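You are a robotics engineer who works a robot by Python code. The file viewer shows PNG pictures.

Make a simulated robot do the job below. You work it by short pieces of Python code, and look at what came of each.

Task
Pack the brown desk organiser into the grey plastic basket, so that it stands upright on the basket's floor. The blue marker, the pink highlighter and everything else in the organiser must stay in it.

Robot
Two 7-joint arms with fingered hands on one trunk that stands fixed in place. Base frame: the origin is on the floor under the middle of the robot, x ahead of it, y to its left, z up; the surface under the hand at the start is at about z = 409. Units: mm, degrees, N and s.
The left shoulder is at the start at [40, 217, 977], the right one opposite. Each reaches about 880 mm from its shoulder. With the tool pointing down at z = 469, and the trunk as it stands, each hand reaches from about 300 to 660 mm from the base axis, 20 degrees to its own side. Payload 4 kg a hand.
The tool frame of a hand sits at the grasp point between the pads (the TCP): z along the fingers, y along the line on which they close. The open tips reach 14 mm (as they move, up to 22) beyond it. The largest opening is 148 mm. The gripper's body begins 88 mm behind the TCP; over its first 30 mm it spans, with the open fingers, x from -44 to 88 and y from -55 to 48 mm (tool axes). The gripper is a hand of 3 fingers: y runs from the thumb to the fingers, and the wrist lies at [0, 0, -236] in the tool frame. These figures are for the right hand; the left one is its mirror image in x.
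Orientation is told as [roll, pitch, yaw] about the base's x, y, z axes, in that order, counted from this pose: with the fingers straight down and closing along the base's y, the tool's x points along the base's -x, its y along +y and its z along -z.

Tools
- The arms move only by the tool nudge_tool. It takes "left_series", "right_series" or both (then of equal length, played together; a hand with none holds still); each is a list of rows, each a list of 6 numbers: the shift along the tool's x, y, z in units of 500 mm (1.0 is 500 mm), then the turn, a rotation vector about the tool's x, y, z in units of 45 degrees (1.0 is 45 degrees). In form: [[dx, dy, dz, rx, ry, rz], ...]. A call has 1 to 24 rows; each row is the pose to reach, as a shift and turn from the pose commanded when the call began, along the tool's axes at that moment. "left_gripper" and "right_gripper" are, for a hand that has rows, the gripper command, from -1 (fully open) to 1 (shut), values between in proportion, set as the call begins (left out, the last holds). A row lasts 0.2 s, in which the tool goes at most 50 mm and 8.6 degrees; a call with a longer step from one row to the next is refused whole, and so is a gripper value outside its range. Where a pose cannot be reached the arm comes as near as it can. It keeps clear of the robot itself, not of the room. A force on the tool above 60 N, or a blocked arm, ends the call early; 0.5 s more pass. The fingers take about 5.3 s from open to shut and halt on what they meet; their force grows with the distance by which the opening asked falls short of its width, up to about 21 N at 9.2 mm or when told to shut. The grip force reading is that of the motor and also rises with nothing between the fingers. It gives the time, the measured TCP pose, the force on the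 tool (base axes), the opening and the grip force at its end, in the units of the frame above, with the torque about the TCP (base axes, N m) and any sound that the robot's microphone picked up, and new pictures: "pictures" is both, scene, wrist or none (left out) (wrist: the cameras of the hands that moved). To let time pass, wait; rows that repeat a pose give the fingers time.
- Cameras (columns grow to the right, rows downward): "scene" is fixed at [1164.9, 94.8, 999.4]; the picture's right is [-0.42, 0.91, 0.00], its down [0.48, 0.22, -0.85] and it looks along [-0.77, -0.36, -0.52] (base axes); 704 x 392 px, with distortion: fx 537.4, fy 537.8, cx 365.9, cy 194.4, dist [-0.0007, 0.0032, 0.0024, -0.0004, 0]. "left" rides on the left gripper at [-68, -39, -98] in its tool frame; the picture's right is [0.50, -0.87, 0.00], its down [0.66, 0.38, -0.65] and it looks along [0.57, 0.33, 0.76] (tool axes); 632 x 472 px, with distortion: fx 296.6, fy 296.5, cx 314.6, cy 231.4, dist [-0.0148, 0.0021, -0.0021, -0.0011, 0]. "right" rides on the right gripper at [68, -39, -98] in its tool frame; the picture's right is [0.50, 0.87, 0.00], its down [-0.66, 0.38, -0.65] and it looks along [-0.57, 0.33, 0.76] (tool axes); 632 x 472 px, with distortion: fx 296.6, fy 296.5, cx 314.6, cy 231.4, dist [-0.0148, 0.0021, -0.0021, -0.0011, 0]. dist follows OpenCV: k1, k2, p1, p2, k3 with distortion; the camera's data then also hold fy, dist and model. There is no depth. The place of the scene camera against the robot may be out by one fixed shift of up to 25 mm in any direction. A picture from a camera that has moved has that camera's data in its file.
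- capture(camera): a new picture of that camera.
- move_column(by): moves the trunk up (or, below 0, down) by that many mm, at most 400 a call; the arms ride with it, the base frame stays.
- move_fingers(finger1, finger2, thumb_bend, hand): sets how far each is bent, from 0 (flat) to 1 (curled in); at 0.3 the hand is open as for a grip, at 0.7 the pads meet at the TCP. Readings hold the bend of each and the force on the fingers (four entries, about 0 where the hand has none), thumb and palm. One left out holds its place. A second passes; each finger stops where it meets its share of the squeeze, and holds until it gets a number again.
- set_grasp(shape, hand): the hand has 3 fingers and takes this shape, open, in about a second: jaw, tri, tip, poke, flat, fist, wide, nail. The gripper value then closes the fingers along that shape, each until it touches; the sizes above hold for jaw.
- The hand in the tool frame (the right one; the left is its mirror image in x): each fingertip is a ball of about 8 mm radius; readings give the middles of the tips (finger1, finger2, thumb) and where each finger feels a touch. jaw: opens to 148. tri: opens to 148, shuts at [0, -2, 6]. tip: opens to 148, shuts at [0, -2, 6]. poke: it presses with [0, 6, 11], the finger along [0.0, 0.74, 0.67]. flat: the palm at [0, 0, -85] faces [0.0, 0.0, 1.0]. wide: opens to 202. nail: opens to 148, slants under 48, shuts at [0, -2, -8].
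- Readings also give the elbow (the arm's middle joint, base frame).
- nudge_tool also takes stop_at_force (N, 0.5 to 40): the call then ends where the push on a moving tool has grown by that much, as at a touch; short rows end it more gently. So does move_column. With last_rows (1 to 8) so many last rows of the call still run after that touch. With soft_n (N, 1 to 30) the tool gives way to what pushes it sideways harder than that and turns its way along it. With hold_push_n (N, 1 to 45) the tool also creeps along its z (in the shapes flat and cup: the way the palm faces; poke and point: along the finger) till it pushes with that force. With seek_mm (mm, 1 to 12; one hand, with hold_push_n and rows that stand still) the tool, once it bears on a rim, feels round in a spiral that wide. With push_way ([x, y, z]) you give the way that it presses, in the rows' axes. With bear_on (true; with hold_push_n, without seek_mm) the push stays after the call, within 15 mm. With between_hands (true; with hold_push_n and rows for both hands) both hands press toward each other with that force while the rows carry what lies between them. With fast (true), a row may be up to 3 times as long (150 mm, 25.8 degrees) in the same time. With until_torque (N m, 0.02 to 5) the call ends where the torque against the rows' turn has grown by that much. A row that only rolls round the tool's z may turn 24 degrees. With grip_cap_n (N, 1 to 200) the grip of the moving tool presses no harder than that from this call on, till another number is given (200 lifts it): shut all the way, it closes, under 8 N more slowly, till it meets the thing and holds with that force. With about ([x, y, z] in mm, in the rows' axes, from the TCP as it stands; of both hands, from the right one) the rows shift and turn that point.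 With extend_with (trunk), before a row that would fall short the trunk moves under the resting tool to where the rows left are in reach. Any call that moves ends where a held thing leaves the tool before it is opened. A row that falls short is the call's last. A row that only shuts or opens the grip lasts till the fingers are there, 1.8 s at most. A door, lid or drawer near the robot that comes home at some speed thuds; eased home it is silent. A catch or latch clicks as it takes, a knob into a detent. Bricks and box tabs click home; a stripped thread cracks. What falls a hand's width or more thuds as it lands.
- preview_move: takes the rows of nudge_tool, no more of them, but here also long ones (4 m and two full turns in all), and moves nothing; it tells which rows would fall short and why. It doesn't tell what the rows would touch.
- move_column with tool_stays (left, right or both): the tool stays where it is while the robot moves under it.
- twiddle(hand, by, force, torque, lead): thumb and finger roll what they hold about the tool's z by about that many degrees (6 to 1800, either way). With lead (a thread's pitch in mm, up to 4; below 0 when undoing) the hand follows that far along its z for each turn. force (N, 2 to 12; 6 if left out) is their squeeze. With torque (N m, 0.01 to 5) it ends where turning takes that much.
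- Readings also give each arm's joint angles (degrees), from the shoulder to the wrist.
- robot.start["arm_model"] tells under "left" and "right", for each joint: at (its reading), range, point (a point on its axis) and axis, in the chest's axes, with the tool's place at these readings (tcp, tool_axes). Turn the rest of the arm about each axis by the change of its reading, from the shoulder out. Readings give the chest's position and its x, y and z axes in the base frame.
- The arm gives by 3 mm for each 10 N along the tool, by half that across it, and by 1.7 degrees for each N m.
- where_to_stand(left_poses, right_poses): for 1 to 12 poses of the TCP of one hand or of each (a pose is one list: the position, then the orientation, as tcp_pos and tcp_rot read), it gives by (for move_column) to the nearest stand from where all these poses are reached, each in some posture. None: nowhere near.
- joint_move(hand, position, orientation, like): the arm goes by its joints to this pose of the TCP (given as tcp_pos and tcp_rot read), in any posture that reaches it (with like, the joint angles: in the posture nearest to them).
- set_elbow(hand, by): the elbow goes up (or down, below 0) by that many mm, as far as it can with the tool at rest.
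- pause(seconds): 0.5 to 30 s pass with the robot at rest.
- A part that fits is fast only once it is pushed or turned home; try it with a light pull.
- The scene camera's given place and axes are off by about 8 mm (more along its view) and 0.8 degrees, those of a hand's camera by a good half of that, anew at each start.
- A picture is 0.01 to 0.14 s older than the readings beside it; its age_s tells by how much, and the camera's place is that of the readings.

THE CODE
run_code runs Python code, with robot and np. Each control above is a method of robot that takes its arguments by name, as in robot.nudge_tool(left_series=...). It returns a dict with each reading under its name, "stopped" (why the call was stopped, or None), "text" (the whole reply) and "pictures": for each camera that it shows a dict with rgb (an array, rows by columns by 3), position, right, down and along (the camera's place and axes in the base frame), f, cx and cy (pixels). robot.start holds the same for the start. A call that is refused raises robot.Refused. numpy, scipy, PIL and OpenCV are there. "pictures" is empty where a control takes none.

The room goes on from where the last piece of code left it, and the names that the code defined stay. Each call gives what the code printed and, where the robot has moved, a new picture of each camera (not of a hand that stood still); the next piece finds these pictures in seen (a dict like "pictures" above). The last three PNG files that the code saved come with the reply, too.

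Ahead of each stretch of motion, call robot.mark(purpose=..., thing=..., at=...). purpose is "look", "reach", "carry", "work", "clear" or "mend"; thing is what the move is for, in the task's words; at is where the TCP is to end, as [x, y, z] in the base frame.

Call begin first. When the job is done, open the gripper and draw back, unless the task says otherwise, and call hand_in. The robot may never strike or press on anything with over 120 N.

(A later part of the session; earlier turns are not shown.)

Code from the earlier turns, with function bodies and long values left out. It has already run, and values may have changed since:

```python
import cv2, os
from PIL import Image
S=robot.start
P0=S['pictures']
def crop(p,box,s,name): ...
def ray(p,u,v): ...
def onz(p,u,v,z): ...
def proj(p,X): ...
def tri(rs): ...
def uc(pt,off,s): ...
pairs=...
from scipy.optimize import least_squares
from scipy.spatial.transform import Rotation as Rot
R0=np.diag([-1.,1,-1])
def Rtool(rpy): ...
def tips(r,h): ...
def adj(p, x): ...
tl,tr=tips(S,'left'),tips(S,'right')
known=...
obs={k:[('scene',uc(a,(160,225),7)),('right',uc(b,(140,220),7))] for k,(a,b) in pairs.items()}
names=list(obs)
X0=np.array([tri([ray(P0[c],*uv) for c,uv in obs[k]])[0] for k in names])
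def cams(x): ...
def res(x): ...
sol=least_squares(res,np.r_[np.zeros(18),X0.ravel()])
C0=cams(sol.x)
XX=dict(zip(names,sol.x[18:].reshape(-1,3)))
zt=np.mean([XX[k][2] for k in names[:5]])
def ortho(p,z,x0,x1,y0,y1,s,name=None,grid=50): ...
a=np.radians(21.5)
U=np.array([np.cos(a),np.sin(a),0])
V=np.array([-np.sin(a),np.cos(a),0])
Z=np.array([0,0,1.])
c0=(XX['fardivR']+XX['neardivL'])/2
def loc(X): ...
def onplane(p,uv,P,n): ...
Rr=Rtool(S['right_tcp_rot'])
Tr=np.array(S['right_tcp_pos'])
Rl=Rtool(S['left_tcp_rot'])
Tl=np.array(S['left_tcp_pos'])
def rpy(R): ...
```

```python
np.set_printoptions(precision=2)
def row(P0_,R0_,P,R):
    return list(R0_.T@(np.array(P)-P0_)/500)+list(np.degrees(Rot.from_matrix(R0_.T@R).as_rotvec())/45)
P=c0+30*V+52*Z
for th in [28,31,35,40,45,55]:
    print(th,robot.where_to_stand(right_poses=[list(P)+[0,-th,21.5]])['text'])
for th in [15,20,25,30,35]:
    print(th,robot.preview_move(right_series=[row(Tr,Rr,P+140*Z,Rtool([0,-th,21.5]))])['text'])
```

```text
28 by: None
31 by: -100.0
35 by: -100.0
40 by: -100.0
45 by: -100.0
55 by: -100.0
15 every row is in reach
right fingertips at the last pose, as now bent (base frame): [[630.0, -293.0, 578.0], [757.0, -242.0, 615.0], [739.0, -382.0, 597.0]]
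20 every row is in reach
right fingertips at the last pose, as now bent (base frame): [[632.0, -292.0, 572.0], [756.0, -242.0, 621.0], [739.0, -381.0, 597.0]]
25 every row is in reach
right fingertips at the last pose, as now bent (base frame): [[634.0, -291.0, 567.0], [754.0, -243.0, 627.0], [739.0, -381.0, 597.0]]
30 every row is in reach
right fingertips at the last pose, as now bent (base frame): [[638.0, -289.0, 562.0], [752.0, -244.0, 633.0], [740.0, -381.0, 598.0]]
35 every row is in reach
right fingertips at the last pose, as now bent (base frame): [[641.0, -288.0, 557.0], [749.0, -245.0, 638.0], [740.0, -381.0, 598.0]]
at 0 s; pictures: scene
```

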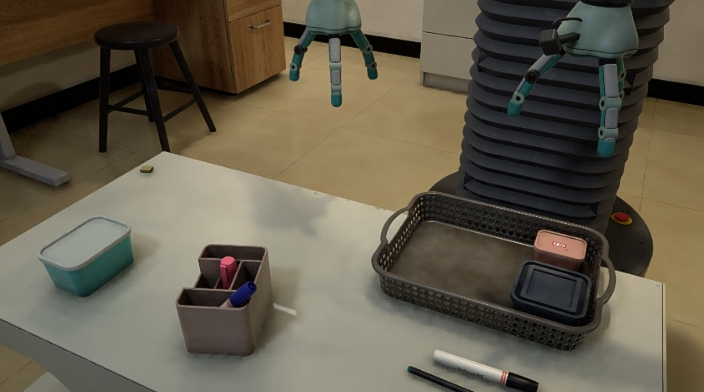

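```python
from scipy.optimize import brentq
DIRS=np.array([[.866,.5,0],[-.866,.5,0],[0,-1,0]])
def chain(b):
    t=(b-.3)/.4; an=np.radians([31-33*t,21-44*t,7-48*t]); L=[58,35,20]
    p=[np.array([37.2,-96.2])]
    for l,x in zip(L,an): p.append(p[-1]+l*np.array([np.sin(x),np.cos(x)]))
    return np.array(p)
def fpts(i,b):
    c=chain(b); pts=np.vstack([np.linspace(c[k],c[k+1],8) for k in range(3)])
    rad=np.r_[[10.5]*8,[8.5]*8,[8]*8]
    return pts[:,:1]*DIRS[i]+pts[:,1:]*Z, rad
def sdbox(p,lo,hi):
    q=np.maximum(np.array(lo)-p,p-np.array(hi)); return np.linalg.norm(np.maximum(q,0),axis=1)+np.minimum(q.max(1),0)
def sdcap(p,a,b,r):
    a=np.array(a,float);b=np.array(b,float);t=np.clip((p-a)@(b-a)/((b-a)@(b-a)),0,1);return np.linalg.norm(p-a-t[:,None]*(b-a),axis=1)-r
parts={'near':lambda p:sdbox(p,[-65,-47,0],[-30.5,47,87]),'far':lambda p:sdbox(p,[30.5,-47,0],[65,47,87]),
 'back':lambda p:sdbox(p,[-31,16,0],[31,47,87]),'low':lambda p:sdbox(p,[-31,-47,0],[31,47,61]),
 'blue':lambda p:sdcap(p,[46,51,108],[50,-38,10],10),'pink':lambda p:sdcap(p,[-17.5,2,94],[0,0,10],12),'table':lambda p:p[:,2]}
def Rl_(th,ph,de): return (Rot.from_euler('x',ph,degrees=True)*Rot.from_euler('y',-th,degrees=True)*Rot.from_euler('z',de,degrees=True)).as_matrix()@R0
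def clr(i,b,p,R,keys):
    q,rad=fpts(i,b); q=q@R.T+p
    return {k:round(float((parts[k](q)-rad).min()),1) for k in keys}
body=['near','far','back','low']
def touch(i,p,R):
    for b in np.arange(.1,.7,.002):
        if min(clr(i,b,p,R,body).values())<=0: return b
B=np.stack([U,V,Z],1)
np.set_printoptions(precision=1)
print([chain(b)[-1] for b in (.12,.3,.5,.7)])
for th,ph,de,p in [(21,3,4,[-5,32,54]),(21,3,2,[-5,33,55]),(21,3,0,[-3,35,56]),(20,2,5,[-6,33,52])]:
    p=np.array(p,float);R=Rl_(th,ph,de)
    W=c0+B@(p-236*R[:,2]); print('\n',th,ph,de,p,'wrist dist',np.linalg.norm(W-[40,-216,837]))
    for i in range(3):
        b=touch(i,p,R); print(i,round(b,3),fpts(i,b)[0][-1]@R.T+p,clr(i,b,p,R,parts))
        bo=b-.04 if i<2 else .12
        cl=[clr(i,bo,p+[0,5,0]-s*R[:,2],R,parts) for s in range(0,100,5)]
        print('    approach',{k:min(c[k] for c in cl) for k in parts})
    palm=np.array([[r*np.cos(t),r*np.sin(t),-85] for r in (0,20,35,48) for t in np.linspace(0,6.28,24)])@R.T+p
    print('palm',{k:round(parts[k](palm).min()) for k in parts})
```

```text
[array([111.3, -11.7]), array([82.1,  6. ]), array([45.3, 14.1]), array([8.4, 9.1])]

 21 3 4 [-5. 32. 54.] wrist dist 621.2384892471102
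0 0.386 [-56.9  62.8  23.8] {'near': 0.0, 'far': 80.8, 'back': 22.3, 'low': 22.3, 'blue': 96.5, 'pink': 50.7, 'table': 15.8}
    approach {'near': 5.6, 'far': 89.2, 'back': 32.6, 'low': 32.6, 'blue': 97.6, 'pink': 55.4, 'table': 15.5}
1 0.522 [31.9 55.  54.2] {'near': 43.3, 'far': 0.0, 'back': 0.1, 'low': 0.1, 'blue': 6.8, 'pink': 43.0, 'table': 46.2}
    approach {'near': 46.8, 'far': 8.0, 'back': 7.6, 'low': 9.5, 'blue': 7.1, 'pink': 49.1, 'table': 48.9}
2 0.258 [  1.8 -57.   49. ] {'near': 5.8, 'far': 22.4, 'back': 41.9, 'low': -0.2, 'blue': 44.4, 'pink': 15.2, 'table': 41.0}
    approach {'near': 8.7, 'far': 34.6, 'back': 43.8, 'low': 16.9, 'blue': 62.6, 'pink': 18.3, 'table': 53.9}
palm {'near': 32, 'far': 66, 'back': 44, 'low': 67, 'blue': 49, 'pink': 30, 'table': 116}

 21 3 2 [-5. 33. 55.] wrist dist 620.4459508627201
0 0.426 [-49.2  62.3  26. ] {'near': 0.0, 'far': 73.2, 'back': 15.8, 'low': 15.8, 'blue': 94.3, 'pink': 50.5, 'table': 18.0}
    approach {'near': 6.2, 'far': 81.6, 'back': 26.5, 'low': 26.5, 'blue': 96.0, 'pink': 55.6, 'table': 17.3}
1 0.52 [32.9 55.  55.5] {'near': 44.8, 'far': -0.0, 'back': 0.2, 'low': 0.2, 'blue': 5.7, 'pink': 43.7, 'table': 47.5}
    approach {'near': 48.2, 'far': 7.6, 'back': 7.4, 'low': 9.8, 'blue': 5.7, 'pink': 49.8, 'table': 50.3}
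2 0.252 [ -1.3 -57.1  49.3] {'near': 4.3, 'far': 25.3, 'back': 41.6, 'low': -0.2, 'blue': 47.0, 'pink': 15.2, 'table': 41.3}
    approach {'near': 6.3, 'far': 36.9, 'back': 43.4, 'low': 15.9, 'blue': 64.3, 'pink': 18.3, 'table': 53.5}
palm {'near': 32, 'far': 67, 'back': 45, 'low': 68, 'blue': 49, 'pink': 31, 'table': 117}

 21 3 0 [-3. 35. 56.] wrist dist 620.7197367238227
0 0.52 [-31.5  57.1  31. ] {'near': 0.0, 'far': 54.8, 'back': 2.1, 'low': 2.1, 'blue': 79.0, 'pink': 42.4, 'table': 23.0}
    approach {'near': 6.4, 'far': 62.8, 'back': 12.1, 'low': 12.1, 'blue': 86.9, 'pink': 52.7, 'table': 21.2}
1 0.528 [34.4 55.  56.2] {'near': 47.3, 'far': 0.0, 'back': 0.7, 'low': 0.7, 'blue': 3.5, 'pink': 45.5, 'table': 48.2}
    approach {'near': 49.9, 'far': 7.2, 'back': 7.2, 'low': 10.3, 'blue': 3.8, 'pink': 51.5, 'table': 51.0}
2 0.238 [ -2.6 -57.5  50.2] {'near': 4.4, 'far': 26.8, 'back': 40.8, 'low': -0.0, 'blue': 48.6, 'pink': 14.4, 'table': 42.2}
    approach {'near': 5.0, 'far': 37.1, 'back': 42.3, 'low': 14.0, 'blue': 64.1, 'pink': 17.1, 'table': 53.1}
palm {'near': 33, 'far': 67, 'back': 45, 'low': 68, 'blue': 48, 'pink': 31, 'table': 118}

 20 2 5 [-6. 33. 52.] wrist dist 621.0330879395691
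0 0.394 [-57.5  61.6  22.1] {'near': -0.0, 'far': 81.2, 'back': 22.2, 'low': 22.2, 'blue': 96.6, 'pink': 51.3, 'table': 14.1}
    approach {'near': 5.8, 'far': 89.6, 'back': 32.4, 'low': 32.4, 'blue': 97.6, 'pink': 56.0, 'table': 13.7}
1 0.538 [28.2 54.9 50.2] {'near': 41.0, 'far': 0.3, 'back': -0.1, 'low': -0.1, 'blue': 9.0, 'pink': 43.2, 'table': 42.2}
    approach {'near': 43.1, 'far': 8.8, 'back': 8.0, 'low': 8.9, 'blue': 9.4, 'pink': 49.3, 'table': 44.5}
2 0.25 [  2.1 -57.3  49.6] {'near': 6.6, 'far': 22.2, 'back': 40.4, 'low': -0.2, 'blue': 44.6, 'pink': 13.6, 'table': 41.6}
    approach {'near': 9.5, 'far': 32.9, 'back': 42.1, 'low': 15.8, 'blue': 61.4, 'pink': 16.3, 'table': 54.5}
palm {'near': 31, 'far': 64, 'back': 43, 'low': 67, 'blue': 46, 'pink': 29, 'table': 115}
at 0 s; pictures: none, as the robot has not moved
```

```python
for th,ph,de,p in [(20,0,4,[-7,29,56]),(20,-2,4,[-7,31,57]),(20,-3,3,[-6,32,58]),(20,-4,4,[-7,33,59]),(18,-3,4,[-8,32,57])]:
    p=np.array(p,float);R=Rl_(th,ph,de)
    W=c0+B@(p-236*R[:,2]); print('\n',th,ph,de,p,'wrist dist',np.linalg.norm(W-[40,-216,837]))
    for i in range(3):
        b=touch(i,p,R); q,rad=fpts(i,b); q=q@R.T+p
        dd=np.min([parts[k](q)-rad for k in body],0)
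        print(i,round(b,3),'tip',q[-1],'contact',q[dd.argmin()],clr(i,b,p,R,['near','blue','pink']))
        if i==0: print('    ',dd)
        bo=b-.04 if i<2 else .12
        cl=[clr(i,bo,p+[0,5,0]-s*R[:,2],R,parts) for s in range(0,100,5)]
        print('    approach',{k:min(c[k] for c in cl) for k in parts})
```

```text
20 0 4 [-7. 29. 56.] wrist dist 617.2011222848205
0 0.388 tip [-59.1  58.   25.2] contact [-72.7  54.1  86. ] {'near': -0.1, 'blue': 97.5, 'pink': 51.5}
     [37.9 29.8 21.9 14.2  7.   1.3 -0.1  1.1  3.1  2.9  2.8  2.7  2.7  2.8
  3.   3.2  3.7  3.5  3.4  3.3  3.2  3.2  3.1  3. ]
    approach {'near': 6.2, 'far': 90.3, 'back': 31.9, 'low': 31.9, 'blue': 98.7, 'pink': 56.4, 'table': 16.8}
1 0.494 tip [33.9 54.9 56. ] contact [33.9 54.9 56. ] {'near': 44.5, 'blue': 6.6, 'pink': 44.7}
    approach {'near': 48.1, 'far': 9.1, 'back': 9.1, 'low': 10.6, 'blue': 6.4, 'pink': 51.0, 'table': 50.7}
2 0.28 tip [  0.2 -56.3  53.8] contact [ -2.8 -54.9  61.7] {'near': 8.1, 'blue': 47.4, 'pink': 16.7}
    approach {'near': 12.0, 'far': 37.2, 'back': 47.3, 'low': 22.3, 'blue': 69.1, 'pink': 22.0, 'table': 61.7}

 20 -2 4 [-7. 31. 57.] wrist dist 611.8287755750757
0 0.424 tip [-53.  56.  26.] contact [-70.3  56.1  86. ] {'near': 0.0, 'blue': 96.3, 'pink': 52.4}
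     [38.4 30.3 22.3 14.6  7.4  1.6  0.   0.8  2.8  2.4  2.2  2.   2.   2.1
  2.2  2.3  2.8  2.6  2.3  2.1  1.8  1.5  1.3  1. ]
    approach {'near': 6.7, 'far': 83.9, 'back': 25.5, 'low': 25.5, 'blue': 97.9, 'pink': 57.7, 'table': 17.1}
1 0.512 tip [31.3 55.  55.1] contact [31.3 55.  55.1] {'near': 44.2, 'blue': 8.4, 'pink': 47.2}
    approach {'near': 48.3, 'far': 9.3, 'back': 9.8, 'low': 10.0, 'blue': 9.4, 'pink': 53.6, 'table': 49.4}
2 0.272 tip [  0.  -55.7  58.4] contact [ -2.  -54.5  63.7] {'near': 9.5, 'blue': 49.2, 'pink': 15.7}
    approach {'near': 13.4, 'far': 35.7, 'back': 46.6, 'low': 22.4, 'blue': 70.1, 'pink': 21.1, 'table': 66.6}

 20 -3 3 [-6. 32. 58.] wrist dist 609.9075768253555
0 0.454 tip [-46.6  54.9  27.8] contact [-46.6  54.9  27.8] {'near': -0.1, 'blue': 92.0, 'pink': 48.6}
     [39.2 31.1 23.2 15.5  8.2  2.3  0.2  0.9  2.9  2.7  2.6  2.5  2.4  2.3
  2.2  2.1  2.6  2.2  1.9  1.5  1.1  0.7  0.3 -0.1]
    approach {'near': 6.8, 'far': 77.3, 'back': 19.5, 'low': 19.5, 'blue': 95.8, 'pink': 57.4, 'table': 18.4}
1 0.516 tip [32.1 54.9 55.6] contact [32.1 54.9 55.6] {'near': 45.8, 'blue': 7.6, 'pink': 47.7}
    approach {'near': 49.8, 'far': 9.1, 'back': 10.0, 'low': 10.2, 'blue': 9.0, 'pink': 55.4, 'table': 49.9}
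2 0.27 tip [ -0.4 -55.1  60.6] contact [ -1.4 -54.5  63.2] {'near': 10.0, 'blue': 50.2, 'pink': 15.1}
    approach {'near': 13.9, 'far': 35.6, 'back': 46.4, 'low': 22.7, 'blue': 71.1, 'pink': 21.0, 'table': 68.8}

 20 -4 4 [-7. 33. 59.] wrist dist 606.393010419518
0 0.448 tip [-48.9  55.   28. ] contact [-48.9  55.   28. ] {'near': 0.0, 'blue': 94.0, 'pink': 50.1}
     [40.1 32.1 24.3 16.6  9.5  3.8  1.5  1.9  3.9  3.5  3.2  3.   2.8  2.7
  2.5  2.4  2.9  2.5  2.   1.6  1.2  0.8  0.4  0. ]
    approach {'near': 8.1, 'far': 79.7, 'back': 21.5, 'low': 21.5, 'blue': 97.4, 'pink': 59.4, 'table': 18.7}
1 0.53 tip [28.7 55.  55.4] contact [28.7 55.  55.4] {'near': 44.5, 'blue': 10.5, 'pink': 45.7}
    approach {'near': 46.9, 'far': 9.3, 'back': 9.7, 'low': 9.7, 'blue': 12.1, 'pink': 55.0, 'table': 49.4}
2 0.268 tip [ -0.  -54.3  63.8] contact [ -0.  -54.3  63.8] {'near': 11.2, 'blue': 50.9, 'pink': 15.0}
    approach {'near': 15.6, 'far': 34.1, 'back': 46.8, 'low': 23.5, 'blue': 71.6, 'pink': 21.4, 'table': 72.4}

 18 -3 4 [-8. 32. 57.] wrist dist 614.187617171777
0 0.444 tip [-51.6  55.   27.8] contact [-51.6  55.   27.8] {'near': -0.0, 'blue': 94.8, 'pink': 51.7}
     [40.2 32.1 24.2 16.4  9.1  3.   0.3  1.   3.   2.6  2.3  2.2  2.1  2.1
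  2.   1.9  2.4  2.1  1.7  1.4  1.   0.7  0.3 -0. ]
    approach {'near': 7.1, 'far': 82.3, 'back': 23.8, 'low': 23.8, 'blue': 96.5, 'pink': 58.0, 'table': 18.8}
1 0.52 tip [29.1 55.  53. ] contact [29.1 55.  53. ] {'near': 44.4, 'blue': 8.7, 'pink': 45.7}
    approach {'near': 47.9, 'far': 9.3, 'back': 9.8, 'low': 9.8, 'blue': 10.2, 'pink': 55.0, 'table': 46.9}
2 0.268 tip [ -1.1 -55.4  60.1] contact [ -2.  -54.7  62.7] {'near': 10.3, 'blue': 50.5, 'pink': 15.0}
    approach {'near': 14.4, 'far': 35.2, 'back': 46.3, 'low': 22.3, 'blue': 70.6, 'pink': 20.7, 'table': 68.4}
at 0 s; pictures: none, as the robot has not moved
```

```python
from scipy.spatial.transform import Slerp
last=S
def pose(h,r=None):
    r=r or last; return np.array(r[h+'_tcp_pos'],float),Rtool(r[h+'_tcp_rot'])
def ease(n): 
    t=np.arange(1,n+1)/n; return 0.25*t+0.75*(0.5-0.5*np.cos(np.pi*t))
def line(h,P,R,n):
    p0,r0=pose(h); R=r0 if R is None else R
    sl=Slerp([0,1],Rot.from_matrix([r0,R]))
    return [row(p0,r0,p0+(np.array(P)-p0)*s,sl(min(s,1)).as_matrix()) for s in ease(n)]
def show(r,h='right'):
    print('stopped',r['stopped'],'t',r['time_s'])
    for k in r:
        if k.startswith(h+'_') or k.startswith('trunk') or k=='chest position' or 'sound' in k: print(' ',k,r[k])
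Rg_l=Rl_(18,-2,4); pg_l=np.array([-7,32,49.])
Rg=B@Rg_l; Pg=c0+B@pg_l
Ppre=Pg+5*V-100*Rg[:,2]
print(Pg,Ppre,rpy(Rg))
rr=line('right',Ppre+140*Z,Rg,13); ll=line('left',[440,215,702],None,13)
pv=robot.preview_move(right_series=rr,left_series=ll); print(pv['text'])
if pv['text'].startswith('every row'):
    robot.mark(purpose='reach',thing='brown desk organiser',at=[float(x) for x in Pg])
    last=robot.move_fingers(finger1=0.39,finger2=0.48,thumb_bend=0.13,hand='right'); show(last)
    last=robot.nudge_tool(right_series=rr,left_series=ll,pictures='both'); show(last)
    P1=last['pictures']; S1=last
```

```text
[ 699.5 -308.2  458. ] [ 667.7 -311.8  553. ] [ -3.4 -17.8  26.3]
every row is in reach
left fingertips at the last pose, as now bent (base frame): [[510.0, 256.0, 697.0], [368.0, 256.0, 697.0], [439.0, 133.0, 697.0]]
right fingertips at the last pose, as now bent (base frame): [[591.0, -303.0, 665.0], [713.0, -242.0, 708.0], [705.0, -384.0, 694.0]]
stopped None t 2.2
  right_tcp_pos [362.3, -346.7, 658.3]
  right_tcp_rot [0.1, 0.1, 0.0]
  right_wrist_force [-0.1, -0.8, -0.9]
  right_mean force [0.03, -0.07, 0.15]
  right_torque [0.02, 0.03, 0.02]
  right_gripper_width 132.6
  right_gripper_force 0.0
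  right_shape fingers
  right_bend [0.39, 0.48, 0.29]
  right_finger forces [0.1, 0.0, 0.0, 0.0, 0.1, 0.0]
  right_fingertips [[56.7, 33.6, 6.6], [-41.8, 25.3, 6.1], [-0.4, -103.5, -6.6]]
  right_joint angles [53.8, 70.1, -62.9, 126.5, 112.0, -110.8, -0.7]
  right_elbow [169.5, -548.5, 899.4]
  trunk travel left (down, up) [-147.0, 359.0]
  chest position [3.6, -1.0, 975.7]
stopped None t 5.9
  right_tcp_pos [667.7, -309.6, 694.8]
  right_tcp_rot [-3.4, -17.6, 26.3]
  right_wrist_force [0.4, 1.0, 0.5]
  right_torque [0.0, 0.0, 0.0]
  right_gripper_width 132.6
  right_gripper_force 0.1
  right_shape fingers
  right_bend [0.39, 0.48, 0.29]
  right_finger forces [0.1, 0.1, 0.0, 0.0, 0.0, 0.0]
  right_fingertips [[56.7, 33.6, 6.6], [-41.8, 25.3, 6.1], [-0.4, -103.5, -6.6]]
  right_joint angles [65.8, 35.4, -50.3, 68.7, 92.3, -104.5, -60.5]
  right_elbow [330.5, -408.4, 865.1]
  trunk travel left (down, up) [-147.0, 359.0]
  chest position [4.7, 0.4, 975.4]
at 6 s; pictures: scene, right, left
```

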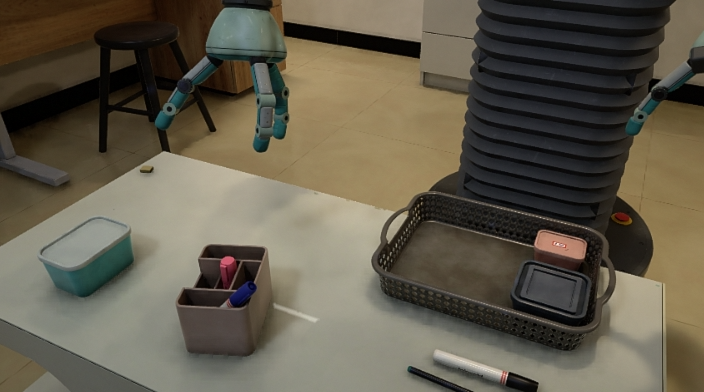

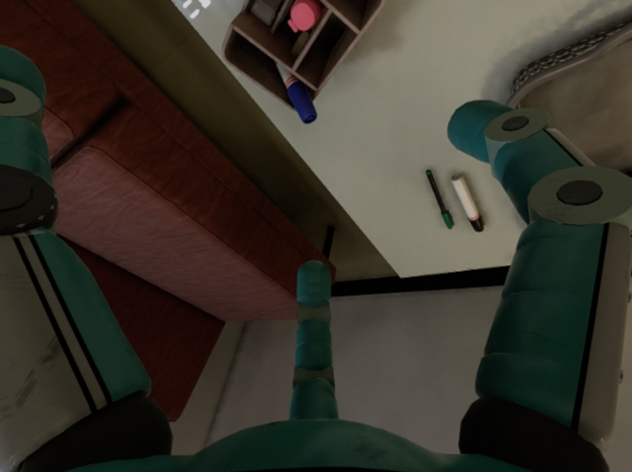

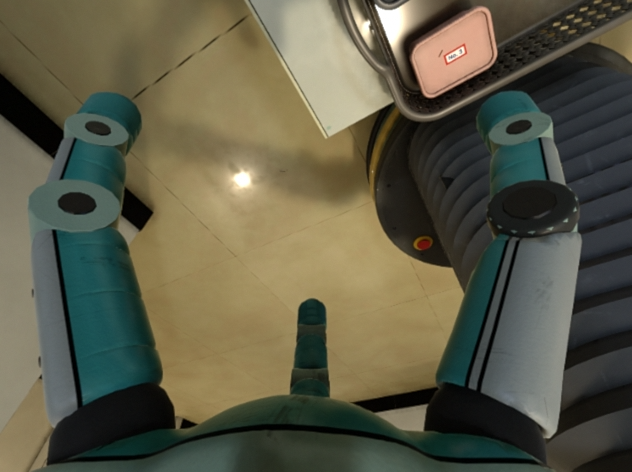

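```python
def crop(p,box,s,name,g=0.7,pts=None):
    im=Image.fromarray((255*(p['rgb']/255.)**g).astype(np.uint8)).crop(box)
    im=np.array(im.resize((im.width*s,im.height*s),Image.BICUBIC))
    if pts is not None:
        for u,v in pts: cv2.circle(im,(int((u-box[0]+.5)*s),int((v-box[1]+.5)*s)),3,(0,255,0),-1)
    Image.fromarray(im).save(name)
xs=sol.x
crop(P1['right'],(210,0,400,135),6,'a.png',pts=proj(adj(P1['right'],xs[6:12]),[XX[k] for k in names[:7]]))
crop(P1['scene'],(145,40,305,160),7,'b.png',pts=proj(C0['scene'],tips(S1,'right')))
crop(P1['right'],(390,155,510,290),7,'c.png',pts=proj(adj(P1['right'],xs[6:12]),[XX[k] for k in names[7:10]]))
```

```text
at 6 s; pictures: a.png, b.png, c.png
```

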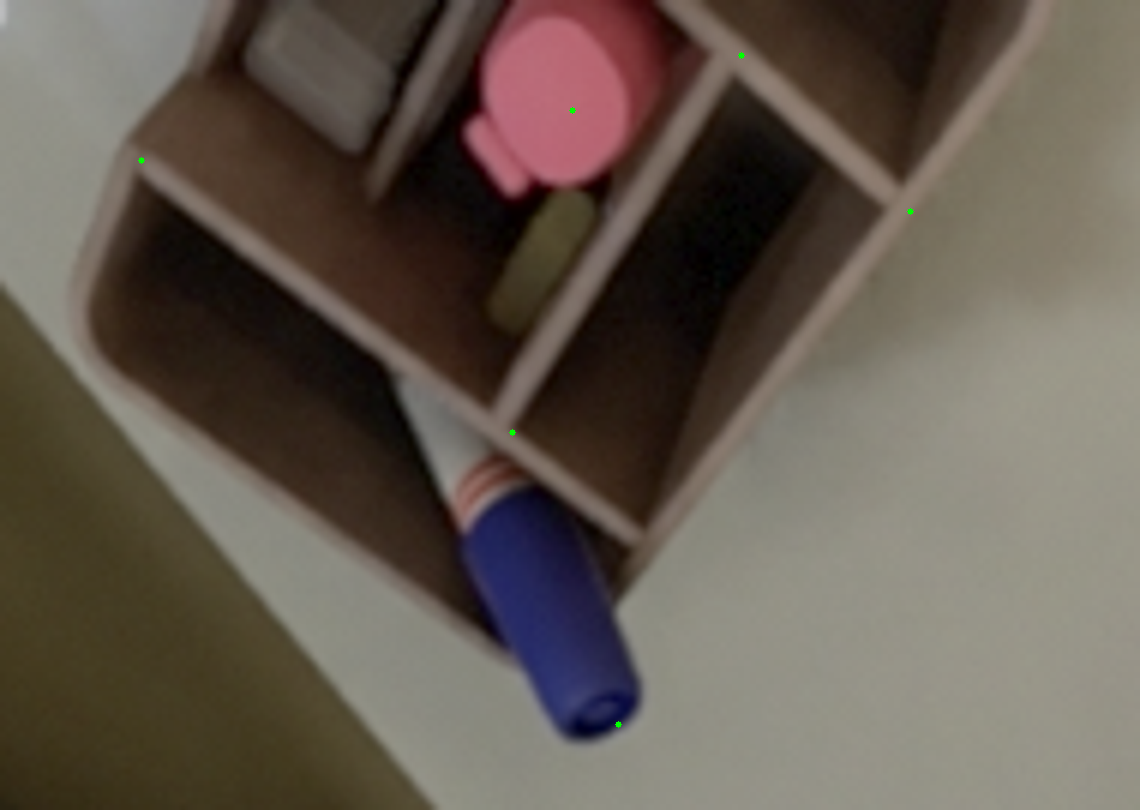

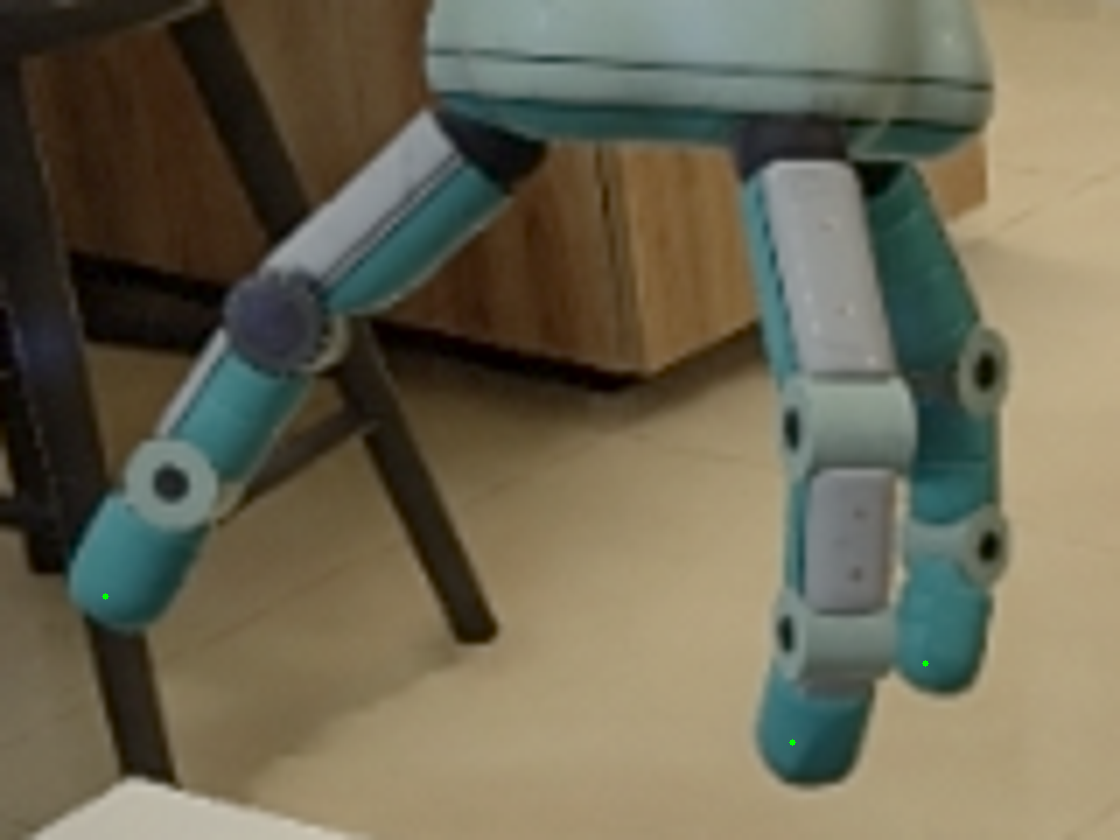

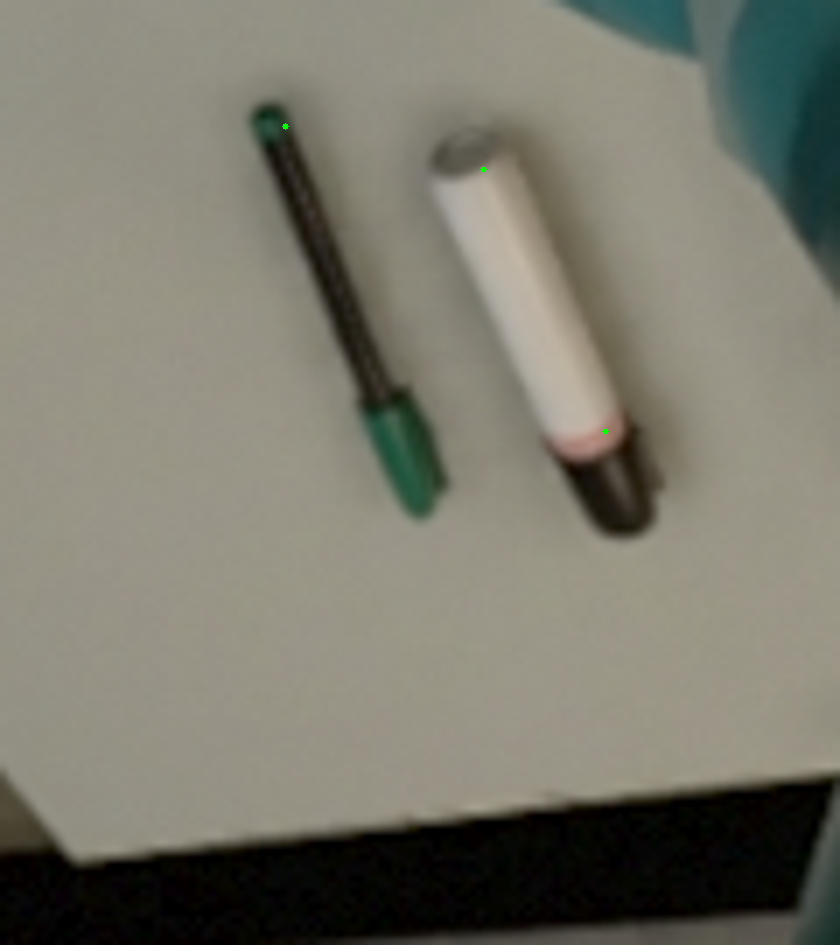

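```python
last=robot.move_column(by=-140); show(last); S2=last
P2={c:robot.capture(camera=c)['pictures'][c] for c in ['scene','right']}
crop(P2['right'],(130,0,470,290),3,'a.png',pts=proj(adj(P2['right'],xs[6:12]),[XX[k] for k in names[:7]]))
crop(P2['scene'],(160,140,320,290),7,'b.png',pts=proj(C0['scene'],tips(S2,'right')))
```

```text
stopped None t 8.3
  right_tcp_pos [666.4, -309.6, 555.0]
  right_tcp_rot [-3.4, -17.7, 26.3]
  right_wrist_force [0.4, 0.5, 0.5]
  right_torque [-0.01, -0.02, -0.01]
  right_gripper_width 132.6
  right_gripper_force 0.0
  right_shape fingers
  right_bend [0.39, 0.48, 0.29]
  right_finger forces [0.0, 0.0, 0.0, 0.0, 0.0, 0.1]
  right_fingertips [[56.7, 33.6, 6.6], [-41.8, 25.3, 6.1], [-0.4, -103.5, -6.6]]
  right_joint angles [65.9, 35.4, -50.4, 68.7, 92.4, -104.7, -60.4]
  right_elbow [331.2, -410.1, 727.5]
  trunk travel left (down, up) [-7.0, 499.0]
  chest position [3.5, 0.0, 835.0]
at 8 s; pictures: scene, right, left, a.png, b.png
```

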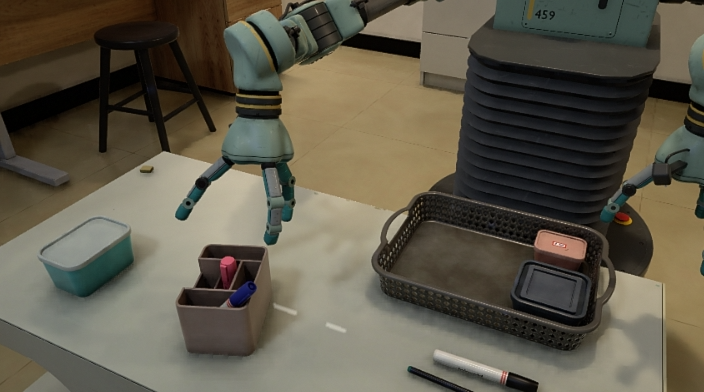

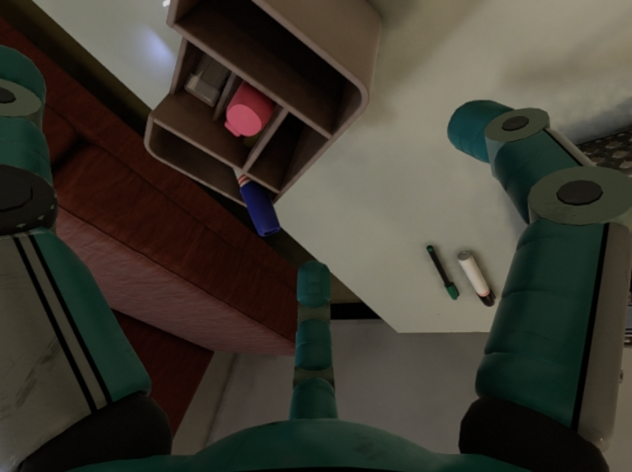

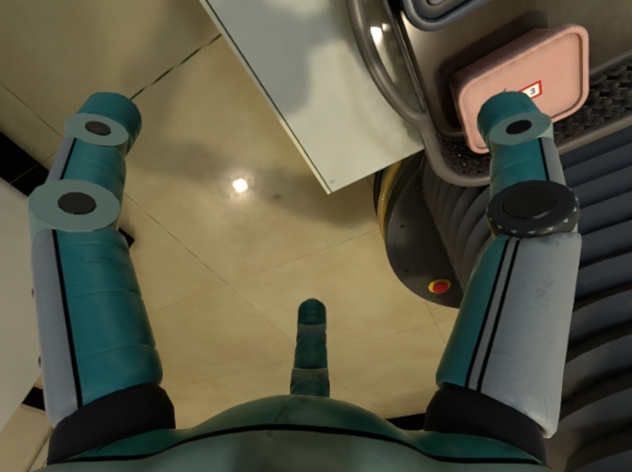

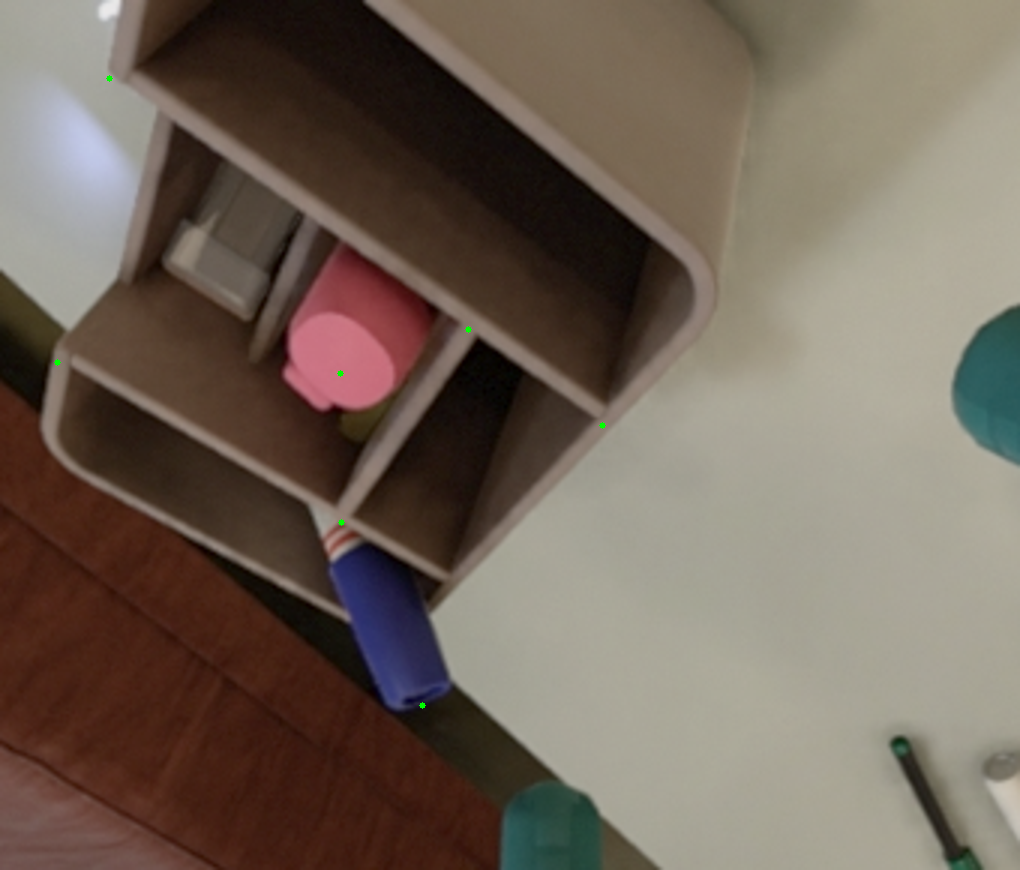

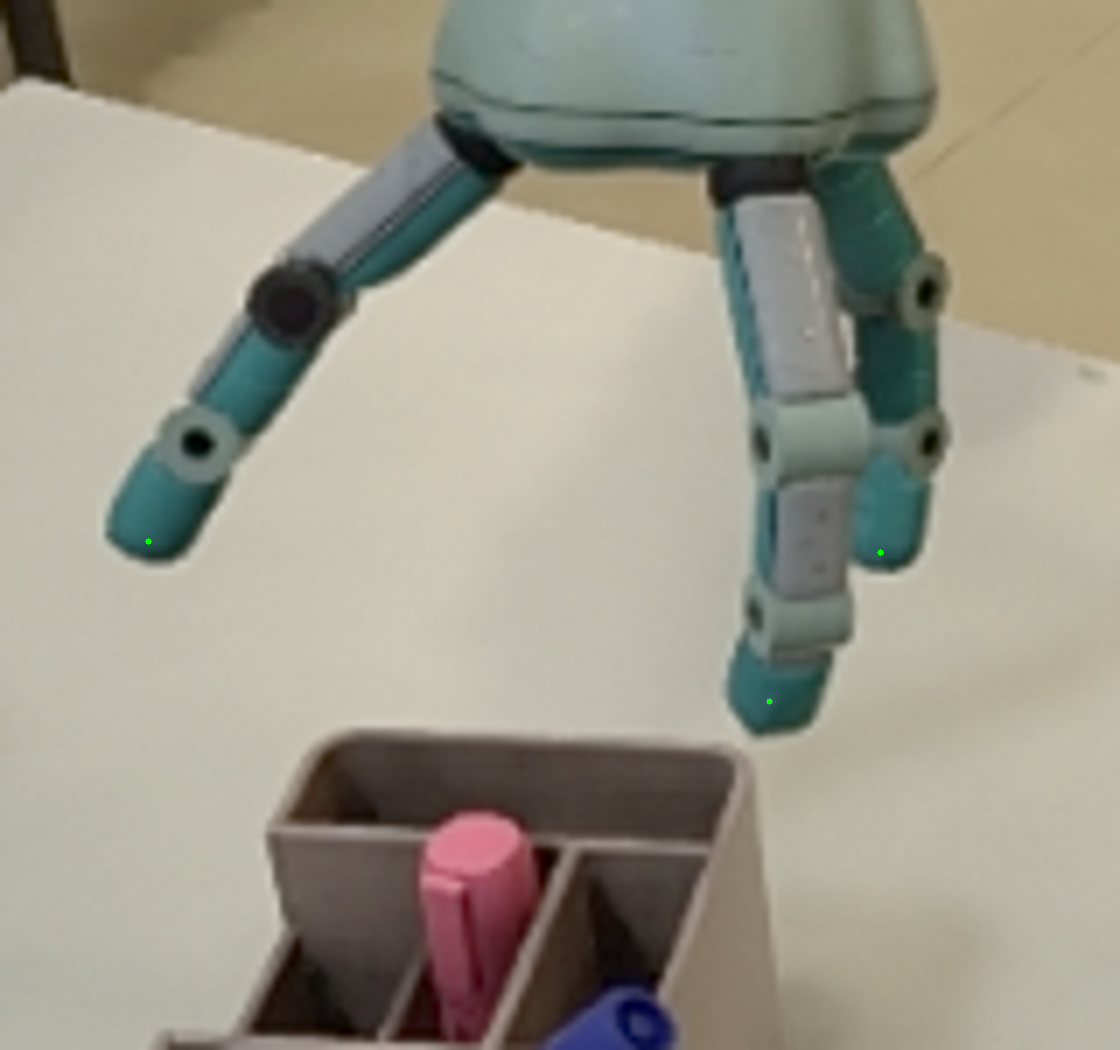

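```python
views={'scene':(P0['scene'],0),'right':(P0['right'],1),'left':(P0['left'],2),'r1':(P1['right'],1),'r2':(P2['right'],1)}
obs2={k:list(v) for k,v in obs.items()}
for k,pt in {'fardivR':(900,202),'Tfar':(728,52),'Tnear':(500,421),'neardivL':(130,160),'pink':(555,100),'blue':(598,712)}.items(): obs2[k].append(('r1',uc(pt,(210,0),6)))
for k,pt in {'green':(269,122),'wend':(467,152),'red':(587,432)}.items(): obs2[k].append(('r1',uc(pt,(390,155),7)))
for k,pt in {'fardivR':(606,421),'fardivL':(121,72),'Tfar':(472,326),'Tnear':(341,515),'neardivL':(62,352),'pink':(342,360),'blue':(418,696),'green':(900,745),'wend':(1001,767)}.items(): obs2[k].append(('r2',uc(pt,(130,0),3)))
obs2['neardivR']=[('r1',uc((648,544),(210,0),6)),('r2',uc((452,582),(130,0),3))]
obs2['lowfar']=[('r1',uc((195,72),(210,0),6)),('r2',uc((126,278),(130,0),3))]
t1,t2=tips(S1,'right'),tips(S2,'right')
known2=known+[(t1[i],uc(pt,(145,40),7)) for i,pt in enumerate([(940,650),(809,735),(120,582)])]+[(t2[i],uc(pt,(160,140),7)) for i,pt in enumerate([(886,533),(776,688),(153,518)])]
nm=list(obs2)
X0=np.array([tri([ray(views[c][0],*uv) for c,uv in obs2[k]])[0] for k in nm])
def cams2(x): return {c:adj(p,x[6*i:6*i+6]) for c,(p,i) in views.items()}
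def res2(x):
    C=cams2(x); X=dict(zip(nm,x[18:].reshape(-1,3))); r=[]
    for P,uv in known2: r+=list((proj(C['scene'],P)[0]-uv)/1.0)
    for k in nm:
        for c,uv in obs2[k]: r+=list((proj(C[c],X[k])[0]-uv)/0.8)
    r+=list((proj(C['r2'],t2[1])[0]-[313.5,276])/1.5)+list((proj(C['right'],tr[1])[0]-[313,310.5])/1.5)
    r+=list(x[:3]/14)+list(x[3:6]/0.6)+list(x[6:9]/3)+list(x[9:12]/0.35)+list(x[12:15]/3)+list(x[15:18]/0.35)
    r+=[(X['green'][2]-413)/4,(X['red'][2]-418)/4,(X['wend'][2]-418)/4,(X['tcorner'][2]-409)/4]
    zs=np.array([X[k][2] for k in nm[:5]+['neardivR']]); r+=list((zs-zs.mean())/0.7)
    return np.array(r)
sol2=least_squares(res2,np.r_[np.zeros(18),X0.ravel()]); xs=sol2.x
print(xs[:18].reshape(3,6),sol2.cost)
C2=cams2(xs); X2=dict(zip(nm,xs[18:].reshape(-1,3)))
for k in nm: print(k,X2[k],loc(X2[k]))
T2,R2=pose('right',S2)
n1=R2@np.array([.5,-.866,0])
for uv,w in [((514,123),8.4),((579,192),9.8)]:
    q=R2.T@(onplane(C2['r2'],uv,T2+n1*w,n1)-T2); print('f1 joint',q@DIRS[0],q[2])
for uv,w in [((540,113),8.4),((569,192),9.8)]:
    q=R2.T@(onplane(C2['r2'],uv,T2+n1*w,n1)-T2); print('f1 joint at .3',q@DIRS[0],q[2])
for pt,w in [((197,443),-8.4),((290,302),-9.8)]:
    print('thumb',R2.T@(onplane(C2['scene'],uc(pt,(160,140),7),T2+R2[:,0]*w,R2[:,0])-T2))
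```

```text
[[-6.7  4.8 11.8 -0.5  0.2 -0.5]
 [ 0.1  2.8  0.7 -0.1  0.7  0.4]
 [ 0.3  1.8 -3.  -0.2 -0.2 -0. ]] 25.10784694615488
fardivR [ 672.8 -303.3  493.8] [-30.1  46.4  84.8]
fardivL [ 705.8 -389.6  492.9] [-31.  -46.   83.9]
Tfar [ 683.6 -330.7  493.6] [-30.1  16.9  84.6]
Tnear [ 741.4 -308.8  493.4] [31.8 16.2 84.4]
neardivL [ 765.5 -367.1  492.8] [ 32.8 -46.9  83.8]
pink [ 702.4 -340.4  504.2] [-16.2   1.   95.2]
blue [ 743.9 -269.5  517. ] [ 48.5  51.8 108. ]
green [694.3 -63.3 411.6] [ 77.9 261.8   2.6]
red [658.7  55.6 417.9] [ 88.4 385.5   8.9]
wend [660.5 -39.7 415.1] [ 55.1 296.1   6.1]
label [379.3  79.4 450. ] [-162.9  510.    41. ]
lid1 [468.   53.9 456.1] [-89.7 453.8  47.1]
lid2 [467.9 116.1 453.6] [-67.  511.7  44.6]
tcorner [347.9 248.3 406.3] [-130.2  678.7   -2.7]
neardivR [ 731.7 -280.6  493.4] [33.1 46.  84.4]
lowfar [ 764.7 -367.5  464.5] [ 31.9 -47.   55.5]
f1 joint 72.69094100166632 -14.727421902304666
f1 joint 68.36041332142455 -49.71887743093818
f1 joint at .3 79.16062798650027 -15.686182033482302
f1 joint at .3 67.09267077675597 -48.74216082147278
thumb [ -8.4 -92.5 -26.3]
thumb [ -9.8 -73.8 -55.9]
at 8 s; pictures: none, as the robot has not moved
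```

```python
c0=np.mean([X2[k] for k in ['fardivR','fardivL','neardivL','neardivR']],0); c0[2]=409
vv=X2['fardivR']-X2['fardivL']+X2['neardivR']-X2['neardivL']; uu=X2['neardivR']-X2['fardivR']+X2['neardivL']-X2['fardivL']
a=0.6*np.arctan2(-vv[0],vv[1])+0.4*np.arctan2(uu[1],uu[0]); print(c0,np.degrees(a))
U=np.array([np.cos(a),np.sin(a),0]); V=np.array([-np.sin(a),np.cos(a),0]); B=np.stack([U,V,Z],1)
tab={.13:[(34,-95),(75,-55),(94,-26),(103.5,-6.6)],.3:[(34,-95),(67,-48),(79,-15),(82,6)],.39:[(34,-95),(66,-48),(71,-14),(66,6.6)],.48:[(34,-95),(62,-46),(59,-12),(49,6)],.7:[(34,-95),(42,-39),(24,-8),(8,6)]}
kb=np.array(list(tab)); tb=np.array(list(tab.values()),float)
def chain(b): return np.array([[np.interp(b,kb,tb[:,j,k]) for k in range(2)] for j in range(4)])
parts={'near':lambda p:sdbox(p,[-65,-47.3,0],[-30.5,47.3,84.5]),'far':lambda p:sdbox(p,[30.5,-47.3,0],[65,47.3,84.5]),
 'back':lambda p:sdbox(p,[-31,16,0],[31,47.3,84.5]),'low':lambda p:sdbox(p,[-31,-47.3,0],[31,47.3,56]),
 'blue':lambda p:sdcap(p,[47,50,106],[50,-38,10],10),'pink':lambda p:sdcap(p,[-17.5,1,90],[0,0,10],12),'table':lambda p:p[:,2]}
for th,ph,de,p in [(18,0,3,[-6,32,44]),(18,0,4,[-7,31,44]),(18,1,3,[-6,32,45])]:
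    p=np.array(p,float);R=Rl_(th,ph,de)
    W=c0+B@(p-236*R[:,2]); print('\n',th,ph,de,p,'wrist dist',np.linalg.norm(W-[40,-216,836]))
    for i in range(3):
        b=touch(i,p,R); q,rad=fpts(i,b); q=q@R.T+p
        dd=np.min([parts[k](q)-rad for k in body],0)
        print(i,round(b,3),'tip',q[-1],'contact',q[dd.argmin()],clr(i,b,p,R,['near','blue','pink']))
        bo=[.39,.48,.13][i]
        cl=[clr(i,bo,p+[0,min(5,s/6),0]-s*R[:,2],R,parts) for s in range(0,100,5)]
        print('    approach',{k:min(c[k] for c in cl) for k in parts})
Rg_l=Rl_(18,0,3); pg_l=np.array([-6,32,44.]); Rg=B@Rg_l; Pg=c0+B@pg_l
print(Pg,loc(T2),loc(Pg+5*V-105*Rg[:,2]))
print(robot.preview_move(right_series=line('right',Pg,Rg,8))['text'])
```

```text
[ 718.9 -335.1  409. ] 21.030499860949774

 18 0 3 [-6. 32. 44.] wrist dist 625.7399712486448
0 0.468 tip [-47.6  55.3  24.1] contact [-47.6  55.3  24.1] {'near': -0.0, 'blue': 92.3, 'pink': 50.1}
    approach {'near': 3.0, 'far': 83.6, 'back': 24.4, 'low': 24.4, 'blue': 92.3, 'pink': 51.3, 'table': 11.6}
1 0.514 tip [29.9 55.2 49.4] contact [29.9 55.2 49.4] {'near': 45.7, 'blue': 4.2, 'pink': 46.5}
    approach {'near': 46.4, 'far': 3.4, 'back': 4.0, 'low': 4.0, 'blue': 3.4, 'pink': 48.6, 'table': 43.0}
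2 0.228 tip [ -1.3 -59.   44.8] contact [ -6.  -54.9  58.6] {'near': 4.8, 'blue': 46.2, 'pink': 10.2}
    approach {'near': 6.5, 'far': 33.1, 'back': 38.9, 'low': 11.5, 'blue': 56.7, 'pink': 13.7, 'table': 44.0}

 18 0 4 [-7. 31. 44.] wrist dist 625.4391336856212
0 0.446 tip [-52.4  55.3  22.7] contact [-52.4  55.3  22.7] {'near': -0.0, 'blue': 93.6, 'pink': 50.5}
    approach {'near': 2.6, 'far': 84.7, 'back': 24.9, 'low': 24.9, 'blue': 93.6, 'pink': 51.1, 'table': 11.4}
1 0.51 tip [29.1 55.3 49.4] contact [29.1 55.3 49.4] {'near': 44.7, 'blue': 5.3, 'pink': 46.1}
    approach {'near': 45.0, 'far': 3.1, 'back': 3.4, 'low': 3.4, 'blue': 4.5, 'pink': 47.9, 'table': 42.8}
2 0.238 tip [ -0.6 -58.6  44.6] contact [ -5.4 -54.8  58.4] {'near': 5.0, 'blue': 45.4, 'pink': 10.8}
    approach {'near': 7.1, 'far': 33.1, 'back': 39.8, 'low': 12.5, 'blue': 56.9, 'pink': 14.6, 'table': 44.5}

 18 1 3 [-6. 32. 45.] wrist dist 627.5267135747852
0 0.472 tip [-46.9  55.3  25.7] contact [-46.9  55.3  25.7] {'near': -0.0, 'blue': 92.6, 'pink': 49.5}
    approach {'near': 2.8, 'far': 83.6, 'back': 24.6, 'low': 24.6, 'blue': 92.6, 'pink': 51.0, 'table': 13.1}
1 0.512 tip [30.2 55.3 50.9] contact [30.2 55.3 50.9] {'near': 46.5, 'blue': 3.4, 'pink': 46.9}
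    approach {'near': 46.6, 'far': 3.3, 'back': 3.9, 'low': 3.9, 'blue': 2.6, 'pink': 48.3, 'table': 44.5}
2 0.23 tip [ -1.2 -58.7  44.1] contact [ -5.9 -54.9  57.9] {'near': 4.6, 'blue': 45.8, 'pink': 11.0}
    approach {'near': 6.5, 'far': 33.2, 'back': 39.9, 'low': 11.5, 'blue': 56.4, 'pink': 14.6, 'table': 43.1}
[ 701.9 -307.4  453. ] [-39.9  42.7 146. ] [-38.4  37.  143.9]
every row is in reach
right fingertips at the last pose, as now bent (base frame): [[642.0, -300.0, 430.0], [731.0, -268.0, 460.0], [743.0, -403.0, 461.0]]
at 8 s; pictures: scene
```

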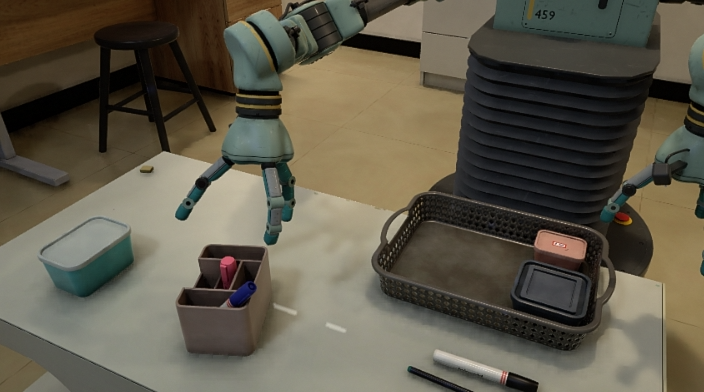

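```python
Rg_l=Rl_(18,0,3.5); pg_l=np.array([-6.5,31,44.]); Rg=B@Rg_l; Pg=c0+B@pg_l
robot.mark(purpose='reach',thing='brown desk organiser',at=[float(x) for x in Pg])
last=robot.nudge_tool(right_series=line('right',Pg,Rg,9),pictures='both'); show(last); S3=last; P3=last['pictures']
print(loc(np.array(last['right_tcp_pos'])),[loc(t) for t in tips(last,'right')])
crop(P3['scene'],(140,200,310,370),6,'a.png')
crop(P3['right'],(0,0,632,472),2,'b.png',pts=proj(adj(P3['right'],xs[6:12]),[X2[k] for k in nm[:7]+nm[-2:]]))
```

```text
stopped None t 10.8
  right_tcp_pos [704.1, -309.3, 453.5]
  right_tcp_rot [-1.1, -17.9, 24.8]
  right_wrist_force [-0.4, 0.8, -0.7]
  right_torque [0.0, 0.02, 0.0]
  right_gripper_width 132.6
  right_gripper_force 0.1
  right_shape fingers
  right_bend [0.39, 0.48, 0.29]
  right_finger forces [0.1, 0.0, 0.1, 0.1, 0.1, 0.0]
  right_fingertips [[56.7, 33.6, 6.6], [-41.8, 25.3, 6.1], [-0.4, -103.5, -6.6]]
  right_joint angles [63.4, 24.7, -48.6, 41.2, 81.7, -85.2, -83.0]
  right_elbow [352.4, -349.4, 701.1]
  trunk travel left (down, up) [-7.0, 499.0]
  chest position [3.7, 0.1, 835.0]
[-4.6 29.4 44.5] [array([-58.4,  59.4,  20.2]), array([35.5, 57.3, 51.1]), array([ -0. , -73.8,  52.8])]
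at 11 s; pictures: scene, right, a.png, b.png
```

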